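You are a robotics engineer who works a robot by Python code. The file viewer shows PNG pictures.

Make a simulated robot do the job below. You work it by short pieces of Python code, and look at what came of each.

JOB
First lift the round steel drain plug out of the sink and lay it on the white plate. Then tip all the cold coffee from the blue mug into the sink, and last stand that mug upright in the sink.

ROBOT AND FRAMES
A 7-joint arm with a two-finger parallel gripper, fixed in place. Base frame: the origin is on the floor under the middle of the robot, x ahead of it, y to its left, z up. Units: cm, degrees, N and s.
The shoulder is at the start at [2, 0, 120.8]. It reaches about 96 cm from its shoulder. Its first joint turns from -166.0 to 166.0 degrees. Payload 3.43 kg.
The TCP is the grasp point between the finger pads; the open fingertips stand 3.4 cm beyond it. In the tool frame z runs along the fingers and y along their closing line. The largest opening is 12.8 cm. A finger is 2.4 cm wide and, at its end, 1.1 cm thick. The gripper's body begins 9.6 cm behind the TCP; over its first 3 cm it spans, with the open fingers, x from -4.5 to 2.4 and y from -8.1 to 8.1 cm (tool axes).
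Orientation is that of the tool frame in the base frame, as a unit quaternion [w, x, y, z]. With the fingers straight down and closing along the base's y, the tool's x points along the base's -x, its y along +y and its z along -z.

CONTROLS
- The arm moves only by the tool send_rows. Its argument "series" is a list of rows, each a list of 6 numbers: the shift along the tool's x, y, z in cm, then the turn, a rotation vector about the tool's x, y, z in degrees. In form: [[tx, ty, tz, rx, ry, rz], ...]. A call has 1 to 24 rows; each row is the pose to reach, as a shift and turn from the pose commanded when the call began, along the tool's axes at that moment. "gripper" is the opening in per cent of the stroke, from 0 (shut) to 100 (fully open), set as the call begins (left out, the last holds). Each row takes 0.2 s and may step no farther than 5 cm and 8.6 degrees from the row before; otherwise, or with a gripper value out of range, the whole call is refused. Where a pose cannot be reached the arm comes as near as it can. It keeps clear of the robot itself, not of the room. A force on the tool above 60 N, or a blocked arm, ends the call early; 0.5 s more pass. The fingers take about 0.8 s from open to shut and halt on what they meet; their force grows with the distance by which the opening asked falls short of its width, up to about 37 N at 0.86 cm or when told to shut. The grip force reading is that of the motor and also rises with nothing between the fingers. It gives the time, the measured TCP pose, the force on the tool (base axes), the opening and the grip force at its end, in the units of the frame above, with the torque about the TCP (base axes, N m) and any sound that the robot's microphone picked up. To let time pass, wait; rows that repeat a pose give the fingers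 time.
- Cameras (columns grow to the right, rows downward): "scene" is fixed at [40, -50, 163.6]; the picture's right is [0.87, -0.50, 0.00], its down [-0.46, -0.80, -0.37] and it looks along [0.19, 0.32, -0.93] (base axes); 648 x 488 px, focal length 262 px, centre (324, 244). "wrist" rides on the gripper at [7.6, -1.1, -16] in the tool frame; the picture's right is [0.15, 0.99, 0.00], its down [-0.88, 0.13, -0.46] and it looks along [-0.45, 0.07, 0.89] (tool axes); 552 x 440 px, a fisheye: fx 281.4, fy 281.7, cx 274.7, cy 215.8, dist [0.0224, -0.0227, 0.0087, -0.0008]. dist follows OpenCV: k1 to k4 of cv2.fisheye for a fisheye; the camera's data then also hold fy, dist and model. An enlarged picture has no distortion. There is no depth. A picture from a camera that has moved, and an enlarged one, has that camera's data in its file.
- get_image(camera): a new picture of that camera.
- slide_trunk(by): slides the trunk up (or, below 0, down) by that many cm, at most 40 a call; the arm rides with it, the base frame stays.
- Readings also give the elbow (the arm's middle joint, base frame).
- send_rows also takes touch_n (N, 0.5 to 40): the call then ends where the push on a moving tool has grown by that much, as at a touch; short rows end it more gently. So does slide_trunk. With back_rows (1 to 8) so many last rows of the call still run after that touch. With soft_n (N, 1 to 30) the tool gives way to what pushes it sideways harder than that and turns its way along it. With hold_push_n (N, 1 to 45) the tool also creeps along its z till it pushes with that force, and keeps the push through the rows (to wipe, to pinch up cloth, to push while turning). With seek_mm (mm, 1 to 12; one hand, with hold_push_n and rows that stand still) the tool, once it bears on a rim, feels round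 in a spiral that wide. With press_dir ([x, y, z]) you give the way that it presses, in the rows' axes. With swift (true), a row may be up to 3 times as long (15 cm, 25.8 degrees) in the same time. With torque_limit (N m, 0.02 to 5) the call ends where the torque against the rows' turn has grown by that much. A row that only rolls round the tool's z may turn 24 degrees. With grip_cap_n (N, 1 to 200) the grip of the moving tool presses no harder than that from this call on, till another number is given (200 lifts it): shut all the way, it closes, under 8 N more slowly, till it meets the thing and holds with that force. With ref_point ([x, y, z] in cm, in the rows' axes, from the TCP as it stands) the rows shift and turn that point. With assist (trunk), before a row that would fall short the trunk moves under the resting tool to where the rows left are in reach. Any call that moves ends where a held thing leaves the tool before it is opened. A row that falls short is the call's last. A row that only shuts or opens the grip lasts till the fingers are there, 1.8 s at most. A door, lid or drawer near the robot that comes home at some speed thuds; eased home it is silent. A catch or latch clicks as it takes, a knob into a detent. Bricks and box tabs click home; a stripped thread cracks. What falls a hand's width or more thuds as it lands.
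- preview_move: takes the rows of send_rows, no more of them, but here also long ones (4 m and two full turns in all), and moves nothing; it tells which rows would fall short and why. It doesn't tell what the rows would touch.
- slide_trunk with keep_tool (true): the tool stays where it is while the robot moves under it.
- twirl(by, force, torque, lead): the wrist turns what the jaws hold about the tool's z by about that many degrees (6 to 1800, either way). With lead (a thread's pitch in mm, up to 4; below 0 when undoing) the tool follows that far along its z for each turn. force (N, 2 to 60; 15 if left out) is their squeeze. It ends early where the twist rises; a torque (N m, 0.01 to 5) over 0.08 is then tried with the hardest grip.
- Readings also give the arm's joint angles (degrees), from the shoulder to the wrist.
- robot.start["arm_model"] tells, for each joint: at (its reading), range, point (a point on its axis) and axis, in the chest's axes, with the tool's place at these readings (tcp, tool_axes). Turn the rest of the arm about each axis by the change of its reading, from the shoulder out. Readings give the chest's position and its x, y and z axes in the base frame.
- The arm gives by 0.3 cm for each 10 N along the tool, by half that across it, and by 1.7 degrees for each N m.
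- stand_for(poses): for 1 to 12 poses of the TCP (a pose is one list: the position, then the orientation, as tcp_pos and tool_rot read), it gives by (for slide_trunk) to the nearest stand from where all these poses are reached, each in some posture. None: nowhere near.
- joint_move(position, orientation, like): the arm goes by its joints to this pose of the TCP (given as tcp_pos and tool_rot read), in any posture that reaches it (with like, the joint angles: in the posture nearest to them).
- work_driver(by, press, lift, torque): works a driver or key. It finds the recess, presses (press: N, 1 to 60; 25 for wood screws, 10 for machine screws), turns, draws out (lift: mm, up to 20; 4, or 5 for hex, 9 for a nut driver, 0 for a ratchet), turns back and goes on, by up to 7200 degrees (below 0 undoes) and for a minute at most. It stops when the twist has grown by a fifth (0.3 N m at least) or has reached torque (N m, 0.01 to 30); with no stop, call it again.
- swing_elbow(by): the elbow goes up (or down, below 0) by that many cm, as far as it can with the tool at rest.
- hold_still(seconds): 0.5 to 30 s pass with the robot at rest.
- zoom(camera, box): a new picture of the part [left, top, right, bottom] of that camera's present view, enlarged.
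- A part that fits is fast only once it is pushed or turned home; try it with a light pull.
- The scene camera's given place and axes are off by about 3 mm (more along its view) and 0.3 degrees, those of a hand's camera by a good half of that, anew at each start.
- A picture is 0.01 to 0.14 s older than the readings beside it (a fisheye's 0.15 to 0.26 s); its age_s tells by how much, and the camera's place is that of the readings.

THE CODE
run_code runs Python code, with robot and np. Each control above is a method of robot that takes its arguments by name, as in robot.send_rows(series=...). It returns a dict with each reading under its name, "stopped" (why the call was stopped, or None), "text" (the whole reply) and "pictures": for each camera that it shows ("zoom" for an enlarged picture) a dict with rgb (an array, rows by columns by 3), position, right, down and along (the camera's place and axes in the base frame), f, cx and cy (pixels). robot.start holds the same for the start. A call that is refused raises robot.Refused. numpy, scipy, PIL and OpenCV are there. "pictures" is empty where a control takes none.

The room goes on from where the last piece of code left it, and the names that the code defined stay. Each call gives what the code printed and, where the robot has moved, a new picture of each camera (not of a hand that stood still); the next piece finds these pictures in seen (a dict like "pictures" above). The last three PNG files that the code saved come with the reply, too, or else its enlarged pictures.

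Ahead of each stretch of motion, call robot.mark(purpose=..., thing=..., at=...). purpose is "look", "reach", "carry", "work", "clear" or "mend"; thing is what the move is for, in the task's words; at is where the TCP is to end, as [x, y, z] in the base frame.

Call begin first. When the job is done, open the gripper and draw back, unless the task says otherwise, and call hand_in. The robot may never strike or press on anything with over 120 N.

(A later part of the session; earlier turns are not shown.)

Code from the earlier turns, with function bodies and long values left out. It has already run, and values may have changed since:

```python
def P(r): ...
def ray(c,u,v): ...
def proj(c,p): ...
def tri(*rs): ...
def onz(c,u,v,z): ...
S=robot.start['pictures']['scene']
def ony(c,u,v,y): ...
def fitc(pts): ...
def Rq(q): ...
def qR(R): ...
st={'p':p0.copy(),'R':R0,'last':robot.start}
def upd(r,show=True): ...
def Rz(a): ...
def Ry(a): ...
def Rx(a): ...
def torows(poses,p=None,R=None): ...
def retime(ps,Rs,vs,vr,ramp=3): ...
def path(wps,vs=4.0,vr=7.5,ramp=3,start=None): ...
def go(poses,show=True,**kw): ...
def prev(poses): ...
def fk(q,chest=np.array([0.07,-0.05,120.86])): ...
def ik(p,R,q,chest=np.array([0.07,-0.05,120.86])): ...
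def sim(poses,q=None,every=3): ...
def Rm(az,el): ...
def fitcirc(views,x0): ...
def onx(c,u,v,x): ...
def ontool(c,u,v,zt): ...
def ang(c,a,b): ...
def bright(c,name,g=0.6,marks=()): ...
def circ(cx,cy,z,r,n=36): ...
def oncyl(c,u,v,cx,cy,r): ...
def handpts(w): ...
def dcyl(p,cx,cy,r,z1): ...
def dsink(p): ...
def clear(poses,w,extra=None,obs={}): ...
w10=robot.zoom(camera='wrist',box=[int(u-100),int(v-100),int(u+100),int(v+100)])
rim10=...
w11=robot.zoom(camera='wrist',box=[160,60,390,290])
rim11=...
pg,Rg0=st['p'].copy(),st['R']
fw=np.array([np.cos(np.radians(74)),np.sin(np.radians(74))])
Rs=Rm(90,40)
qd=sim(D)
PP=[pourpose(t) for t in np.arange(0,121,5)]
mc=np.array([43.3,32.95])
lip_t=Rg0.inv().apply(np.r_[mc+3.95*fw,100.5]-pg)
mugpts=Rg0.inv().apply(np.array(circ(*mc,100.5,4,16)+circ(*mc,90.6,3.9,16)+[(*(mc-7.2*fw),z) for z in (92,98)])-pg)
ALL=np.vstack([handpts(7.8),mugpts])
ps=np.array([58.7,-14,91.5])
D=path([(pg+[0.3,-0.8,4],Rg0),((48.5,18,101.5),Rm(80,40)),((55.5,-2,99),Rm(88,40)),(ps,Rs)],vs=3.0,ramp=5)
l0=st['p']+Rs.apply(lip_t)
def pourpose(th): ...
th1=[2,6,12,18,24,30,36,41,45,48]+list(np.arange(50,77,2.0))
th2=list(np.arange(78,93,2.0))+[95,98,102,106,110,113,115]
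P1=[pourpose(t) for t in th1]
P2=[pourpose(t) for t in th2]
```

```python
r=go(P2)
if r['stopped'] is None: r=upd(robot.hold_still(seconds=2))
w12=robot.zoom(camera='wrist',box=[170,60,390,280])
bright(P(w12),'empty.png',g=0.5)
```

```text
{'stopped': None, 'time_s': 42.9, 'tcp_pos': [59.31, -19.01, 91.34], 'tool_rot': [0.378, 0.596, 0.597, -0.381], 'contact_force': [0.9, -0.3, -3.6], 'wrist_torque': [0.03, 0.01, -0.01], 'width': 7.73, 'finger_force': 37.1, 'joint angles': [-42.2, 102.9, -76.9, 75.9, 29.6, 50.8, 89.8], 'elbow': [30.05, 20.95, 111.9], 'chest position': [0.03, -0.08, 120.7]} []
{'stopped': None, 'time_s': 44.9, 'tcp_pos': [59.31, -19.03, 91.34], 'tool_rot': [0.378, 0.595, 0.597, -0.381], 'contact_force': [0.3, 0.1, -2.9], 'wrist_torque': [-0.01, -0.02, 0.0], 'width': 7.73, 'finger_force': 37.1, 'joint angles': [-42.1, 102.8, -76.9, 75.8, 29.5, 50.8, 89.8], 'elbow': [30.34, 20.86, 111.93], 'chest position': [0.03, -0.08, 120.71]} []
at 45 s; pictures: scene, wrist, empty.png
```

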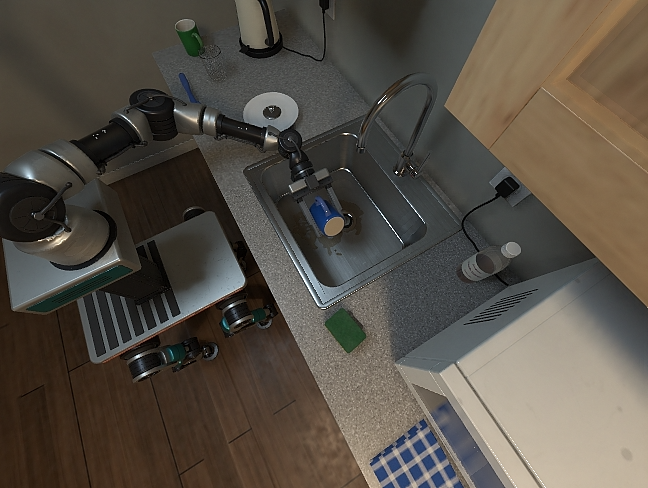

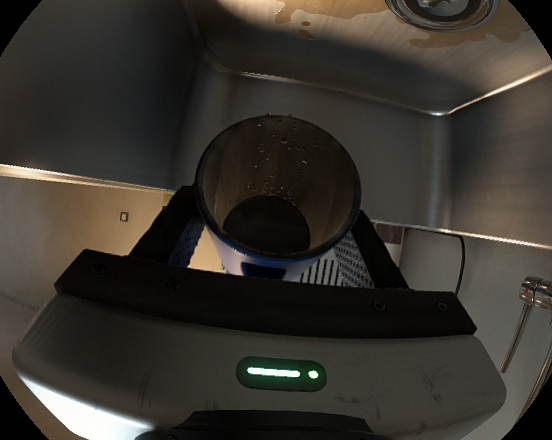

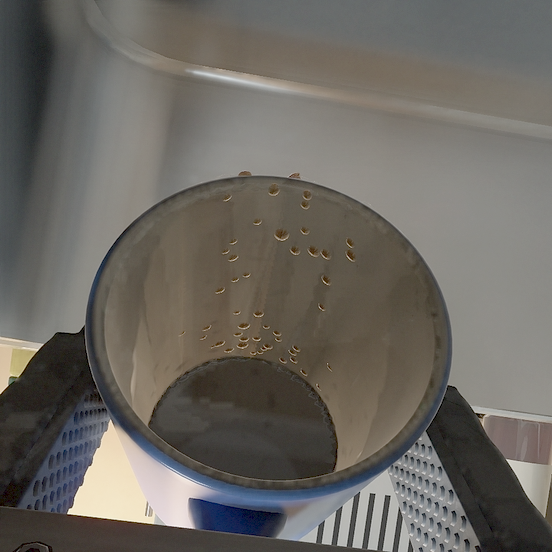

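```python
pl=np.array([61,-4.5,81.3])
E=path([((59.3,-12,86.5),Rm(90,95)),(pl,Rs)],vs=3,vr=7,ramp=3)
print(len(E));sim(E);clear(E,7.8,ALL);clear([(pl-[0,0,2.7],Rs)],11)
robot.mark(purpose='carry',thing='blue mug',at=[61,-4.5,78.7])
r=go(E)
w13=robot.zoom(camera='wrist',box=[160,60,390,290])
```

```text
19
0 [ 59.3 -18.8  91.2] [-42. 101. -76.  77.  30.  50.  88.] 0.0 elb [ 30.  21. 113.] wr [ 59.   4. 103.]
3 [ 59.3 -16.8  89.8] [-38.  88. -67.  81.  37.  46.  76.] 0.0 elb [ 32.  20. 120.] wr [ 59.   1. 108.]
6 [ 59.3 -14.4  88.2] [-29.  76. -56.  82.  44.  46.  63.] 0.0 elb [ 34.  15. 127.] wr [ 59.  -4. 111.]
9 [ 59.3 -11.9  86.4] [-17.  69. -44.  80.  51.  50.  50.] 0.0 elb [ 36.   8. 131.] wr [ 59. -10. 111.]
12 [59.6 -9.2 84.6] [ -4.  70. -33.  74.  58.  60.  41.] 0.0 elb [ 37.   0. 130.] wr [ 60. -16. 109.]
15 [60.4 -6.4 82.6] [  8.  78. -24.  62.  63.  73.  37.] 0.01 elb [ 37.  -6. 125.] wr [ 60. -21. 103.]
18 [61.  -4.5 81.3] [ 14.  87. -18.  49.  66.  82.  38.] 0.0 elb [ 37. -10. 119.] wr [ 61. -24.  97.]
{'tap': (3.6, 11), 'sink': (2.5, 18), 'plate': (12.6, 0)}
{'tap': (13.2, 0), 'sink': (1.7, 0), 'plate': (20.1, 0)}
{'stopped': None, 'time_s': 49.1, 'tcp_pos': [60.96, -4.46, 81.13], 'tool_rot': [-0.299, 0.638, 0.642, 0.3], 'contact_force': [0.1, -0.4, -2.4], 'wrist_torque': [0.05, 0.02, 0.01], 'width': 7.73, 'finger_force': 36.3, 'joint angles': [14.9, 87.9, -16.8, 47.7, 64.3, 81.8, 38.4], 'elbow': [36.72, -10.57, 118.84], 'chest position': [0.12, -0.07, 120.89]} []
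at 49 s; pictures: scene, wrist, 065_zoom.png
```

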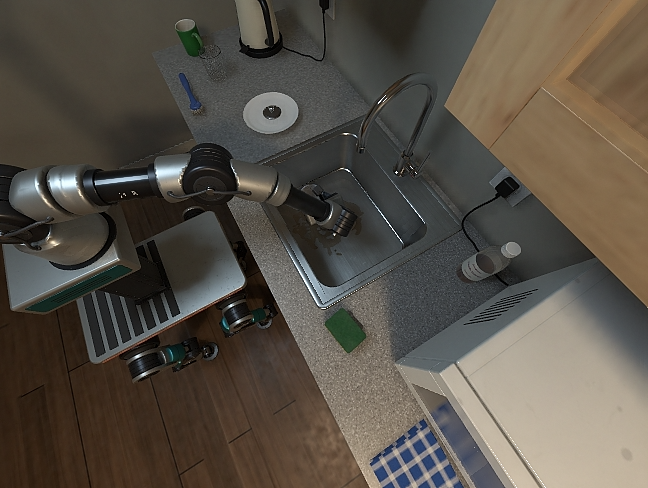

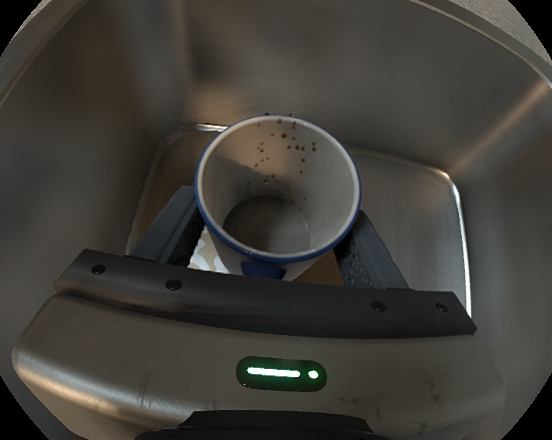

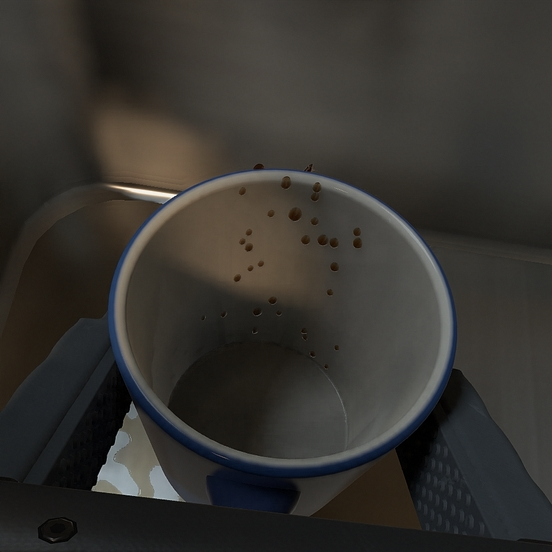

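```python
r=go(path([((61,-4.5,77.2),Rs)],vs=0.4,ramp=1),touch_n=4.5)
```

```text
{'stopped': "stopped in row 9: the force on the tool changed by as much as was asked; the commanded pose now lies on the row's line, as far along as the tool got", 'time_s': 51.5, 'tcp_pos': [61.12, -4.53, 78.57], 'tool_rot': [-0.297, 0.642, 0.641, 0.299], 'contact_force': [-0.2, 0.1, -2.5], 'wrist_torque': [0.0, 0.02, 0.04], 'width': 7.72, 'finger_force': 36.2, 'joint angles': [15.7, 92.2, -16.1, 42.7, 64.3, 81.1, 39.6], 'elbow': [36.12, -11.03, 116.01], 'chest position': [0.12, -0.06, 120.88]} []
at 51 s; pictures: scene, wrist
```

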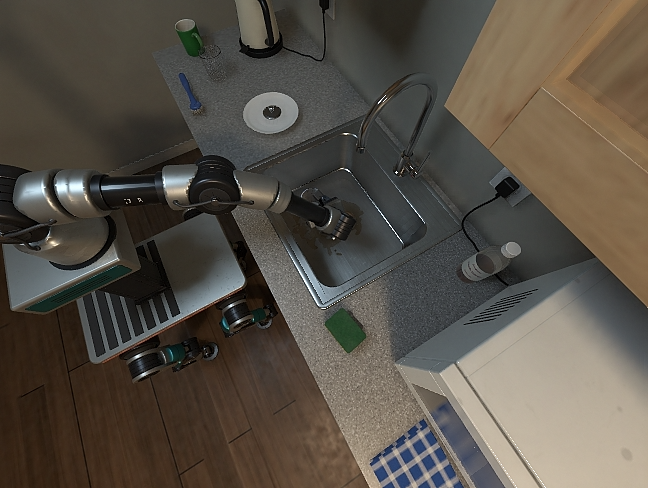

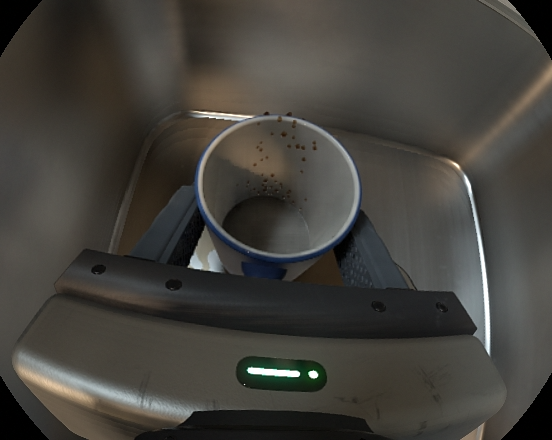

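```python
end=np.array([50,-14,108.])
robot.mark(purpose='clear',thing='blue mug',at=[float(x) for x in end])
r=upd(robot.send_rows(series=[[0]*6],gripper=85))
print(r['text'])
F=path([((60.9,-9.5,87.5),Rs),(end,Rm(90,50))],vs=3.5,ramp=4)
clear(F,10.9,obs={'mug':(61.1,-4.9,4,83.6),'handle':(61,-10.5,1.7,82.3)})
if r['width']>10: r=go(F)
z16=robot.zoom(camera='scene',box=[275,155,385,238])
z17=robot.zoom(camera='scene',box=[140,0,480,340])
```

```text
{'stopped': None, 'time_s': 52.0, 'tcp_pos': [61.14, -4.52, 78.61], 'tool_rot': [-0.298, 0.641, 0.64, 0.302], 'contact_force': [0.4, -0.1, -0.1], 'wrist_torque': [0.0, -0.03, -0.02], 'width': 10.95, 'finger_force': 0.0, 'joint angles': [15.8, 92.3, -16.1, 42.5, 64.3, 81.2, 39.7], 'elbow': [36.12, -11.03, 116.01], 'chest position': [0.1, -0.06, 120.89]} []
time_s: 52.0
tcp_pos: [61.14, -4.52, 78.61]
tool_rot: [-0.298, 0.641, 0.64, 0.302]
contact_force: [0.4, -0.1, -0.1]
mean force: [0.49, -0.23, -1.22]
wrist_torque: [0.0, -0.03, -0.02]
width: 10.95
finger_force: 0.0
joint angles: [15.8, 92.3, -16.1, 42.5, 64.3, 81.2, 39.7]
elbow: [36.12, -11.03, 116.01]
joints allow a turn about the tool's z of: [130.0, -220.0]
trunk travel left (down, up): [-27.3, 5.1]
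chest position: [0.1, -0.06, 120.89]
chest axes: [[1.0, 0.0, 0.0], [0.0, 1.0, 0.0], [0.0, 0.0, 1.0]]
{'tap': (6.0, 7), 'sink': (2.4, 0), 'plate': (20.6, 0), 'mug': (1.4, 0), 'handle': (2.5, 0)}
{'stopped': None, 'time_s': 55.1, 'tcp_pos': [50.03, -14.01, 108.03], 'tool_rot': [-0.243, 0.665, 0.665, 0.238], 'contact_force': [-0.1, -0.3, 0.7], 'wrist_torque': [0.0, -0.02, 0.0], 'width': 10.95, 'finger_force': 0.1, 'joint angles': [13.3, 44.9, -28.5, 85.1, 48.9, 88.3, 33.6], 'elbow': [28.48, -8.1, 144.33], 'chest position': [0.09, -0.06, 120.84]} []
at 55 s; pictures: scene, wrist, 071_zoom.png, 072_zoom.png
```

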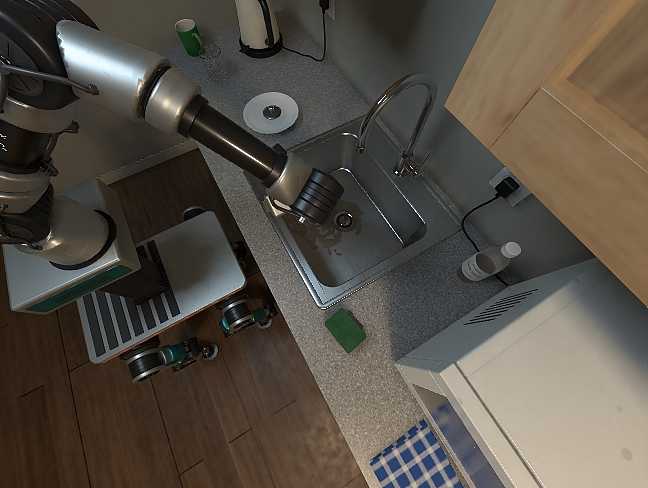

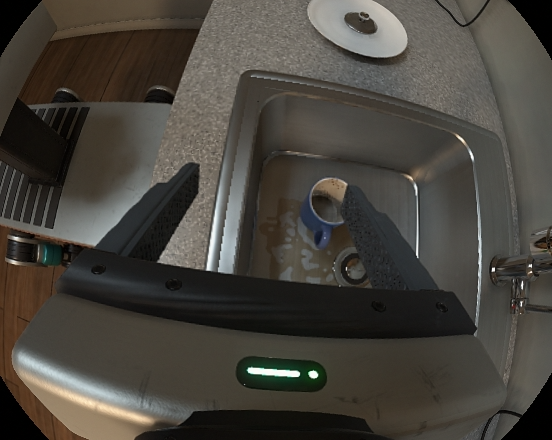

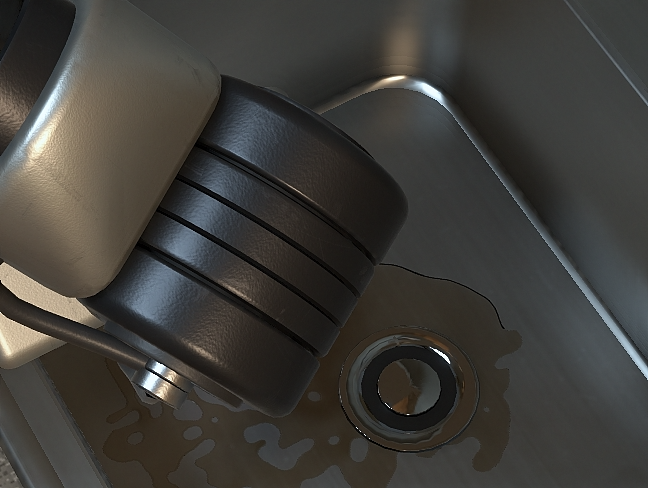

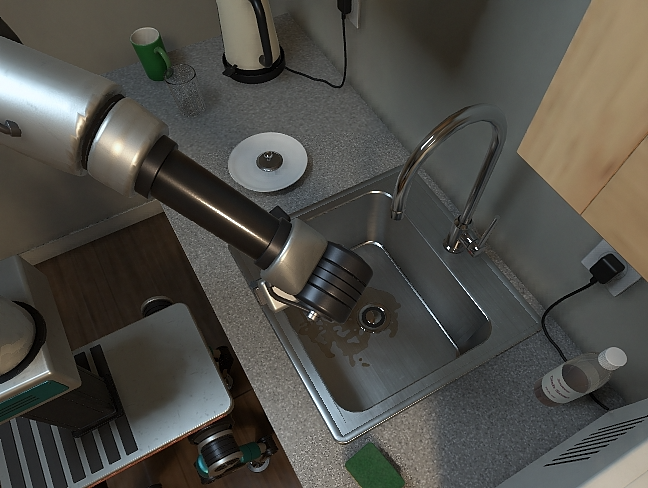

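```python
w14=robot.zoom(camera='wrist',box=[270,160,390,280])
bright(P(w14),'final_mug.png',marks=[(circ(61.0,-4.95,83.55,3.95),(255,0,0)),(circ(61.0,-4.95,73.65,3.85),(0,255,0))])
w15=robot.zoom(camera='wrist',box=[190,0,430,130])
bright(P(w15),'final_plate.png',g=0.8)
```

```text
at 55 s; pictures: final_mug.png, final_plate.png
```

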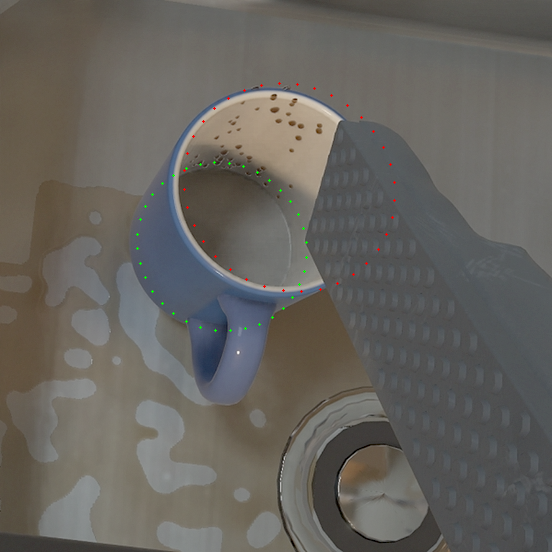

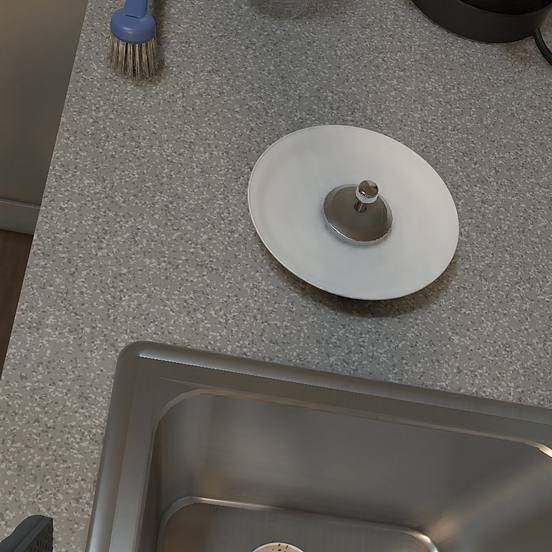

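Request:
hand_in()

```text
Handed in.
```

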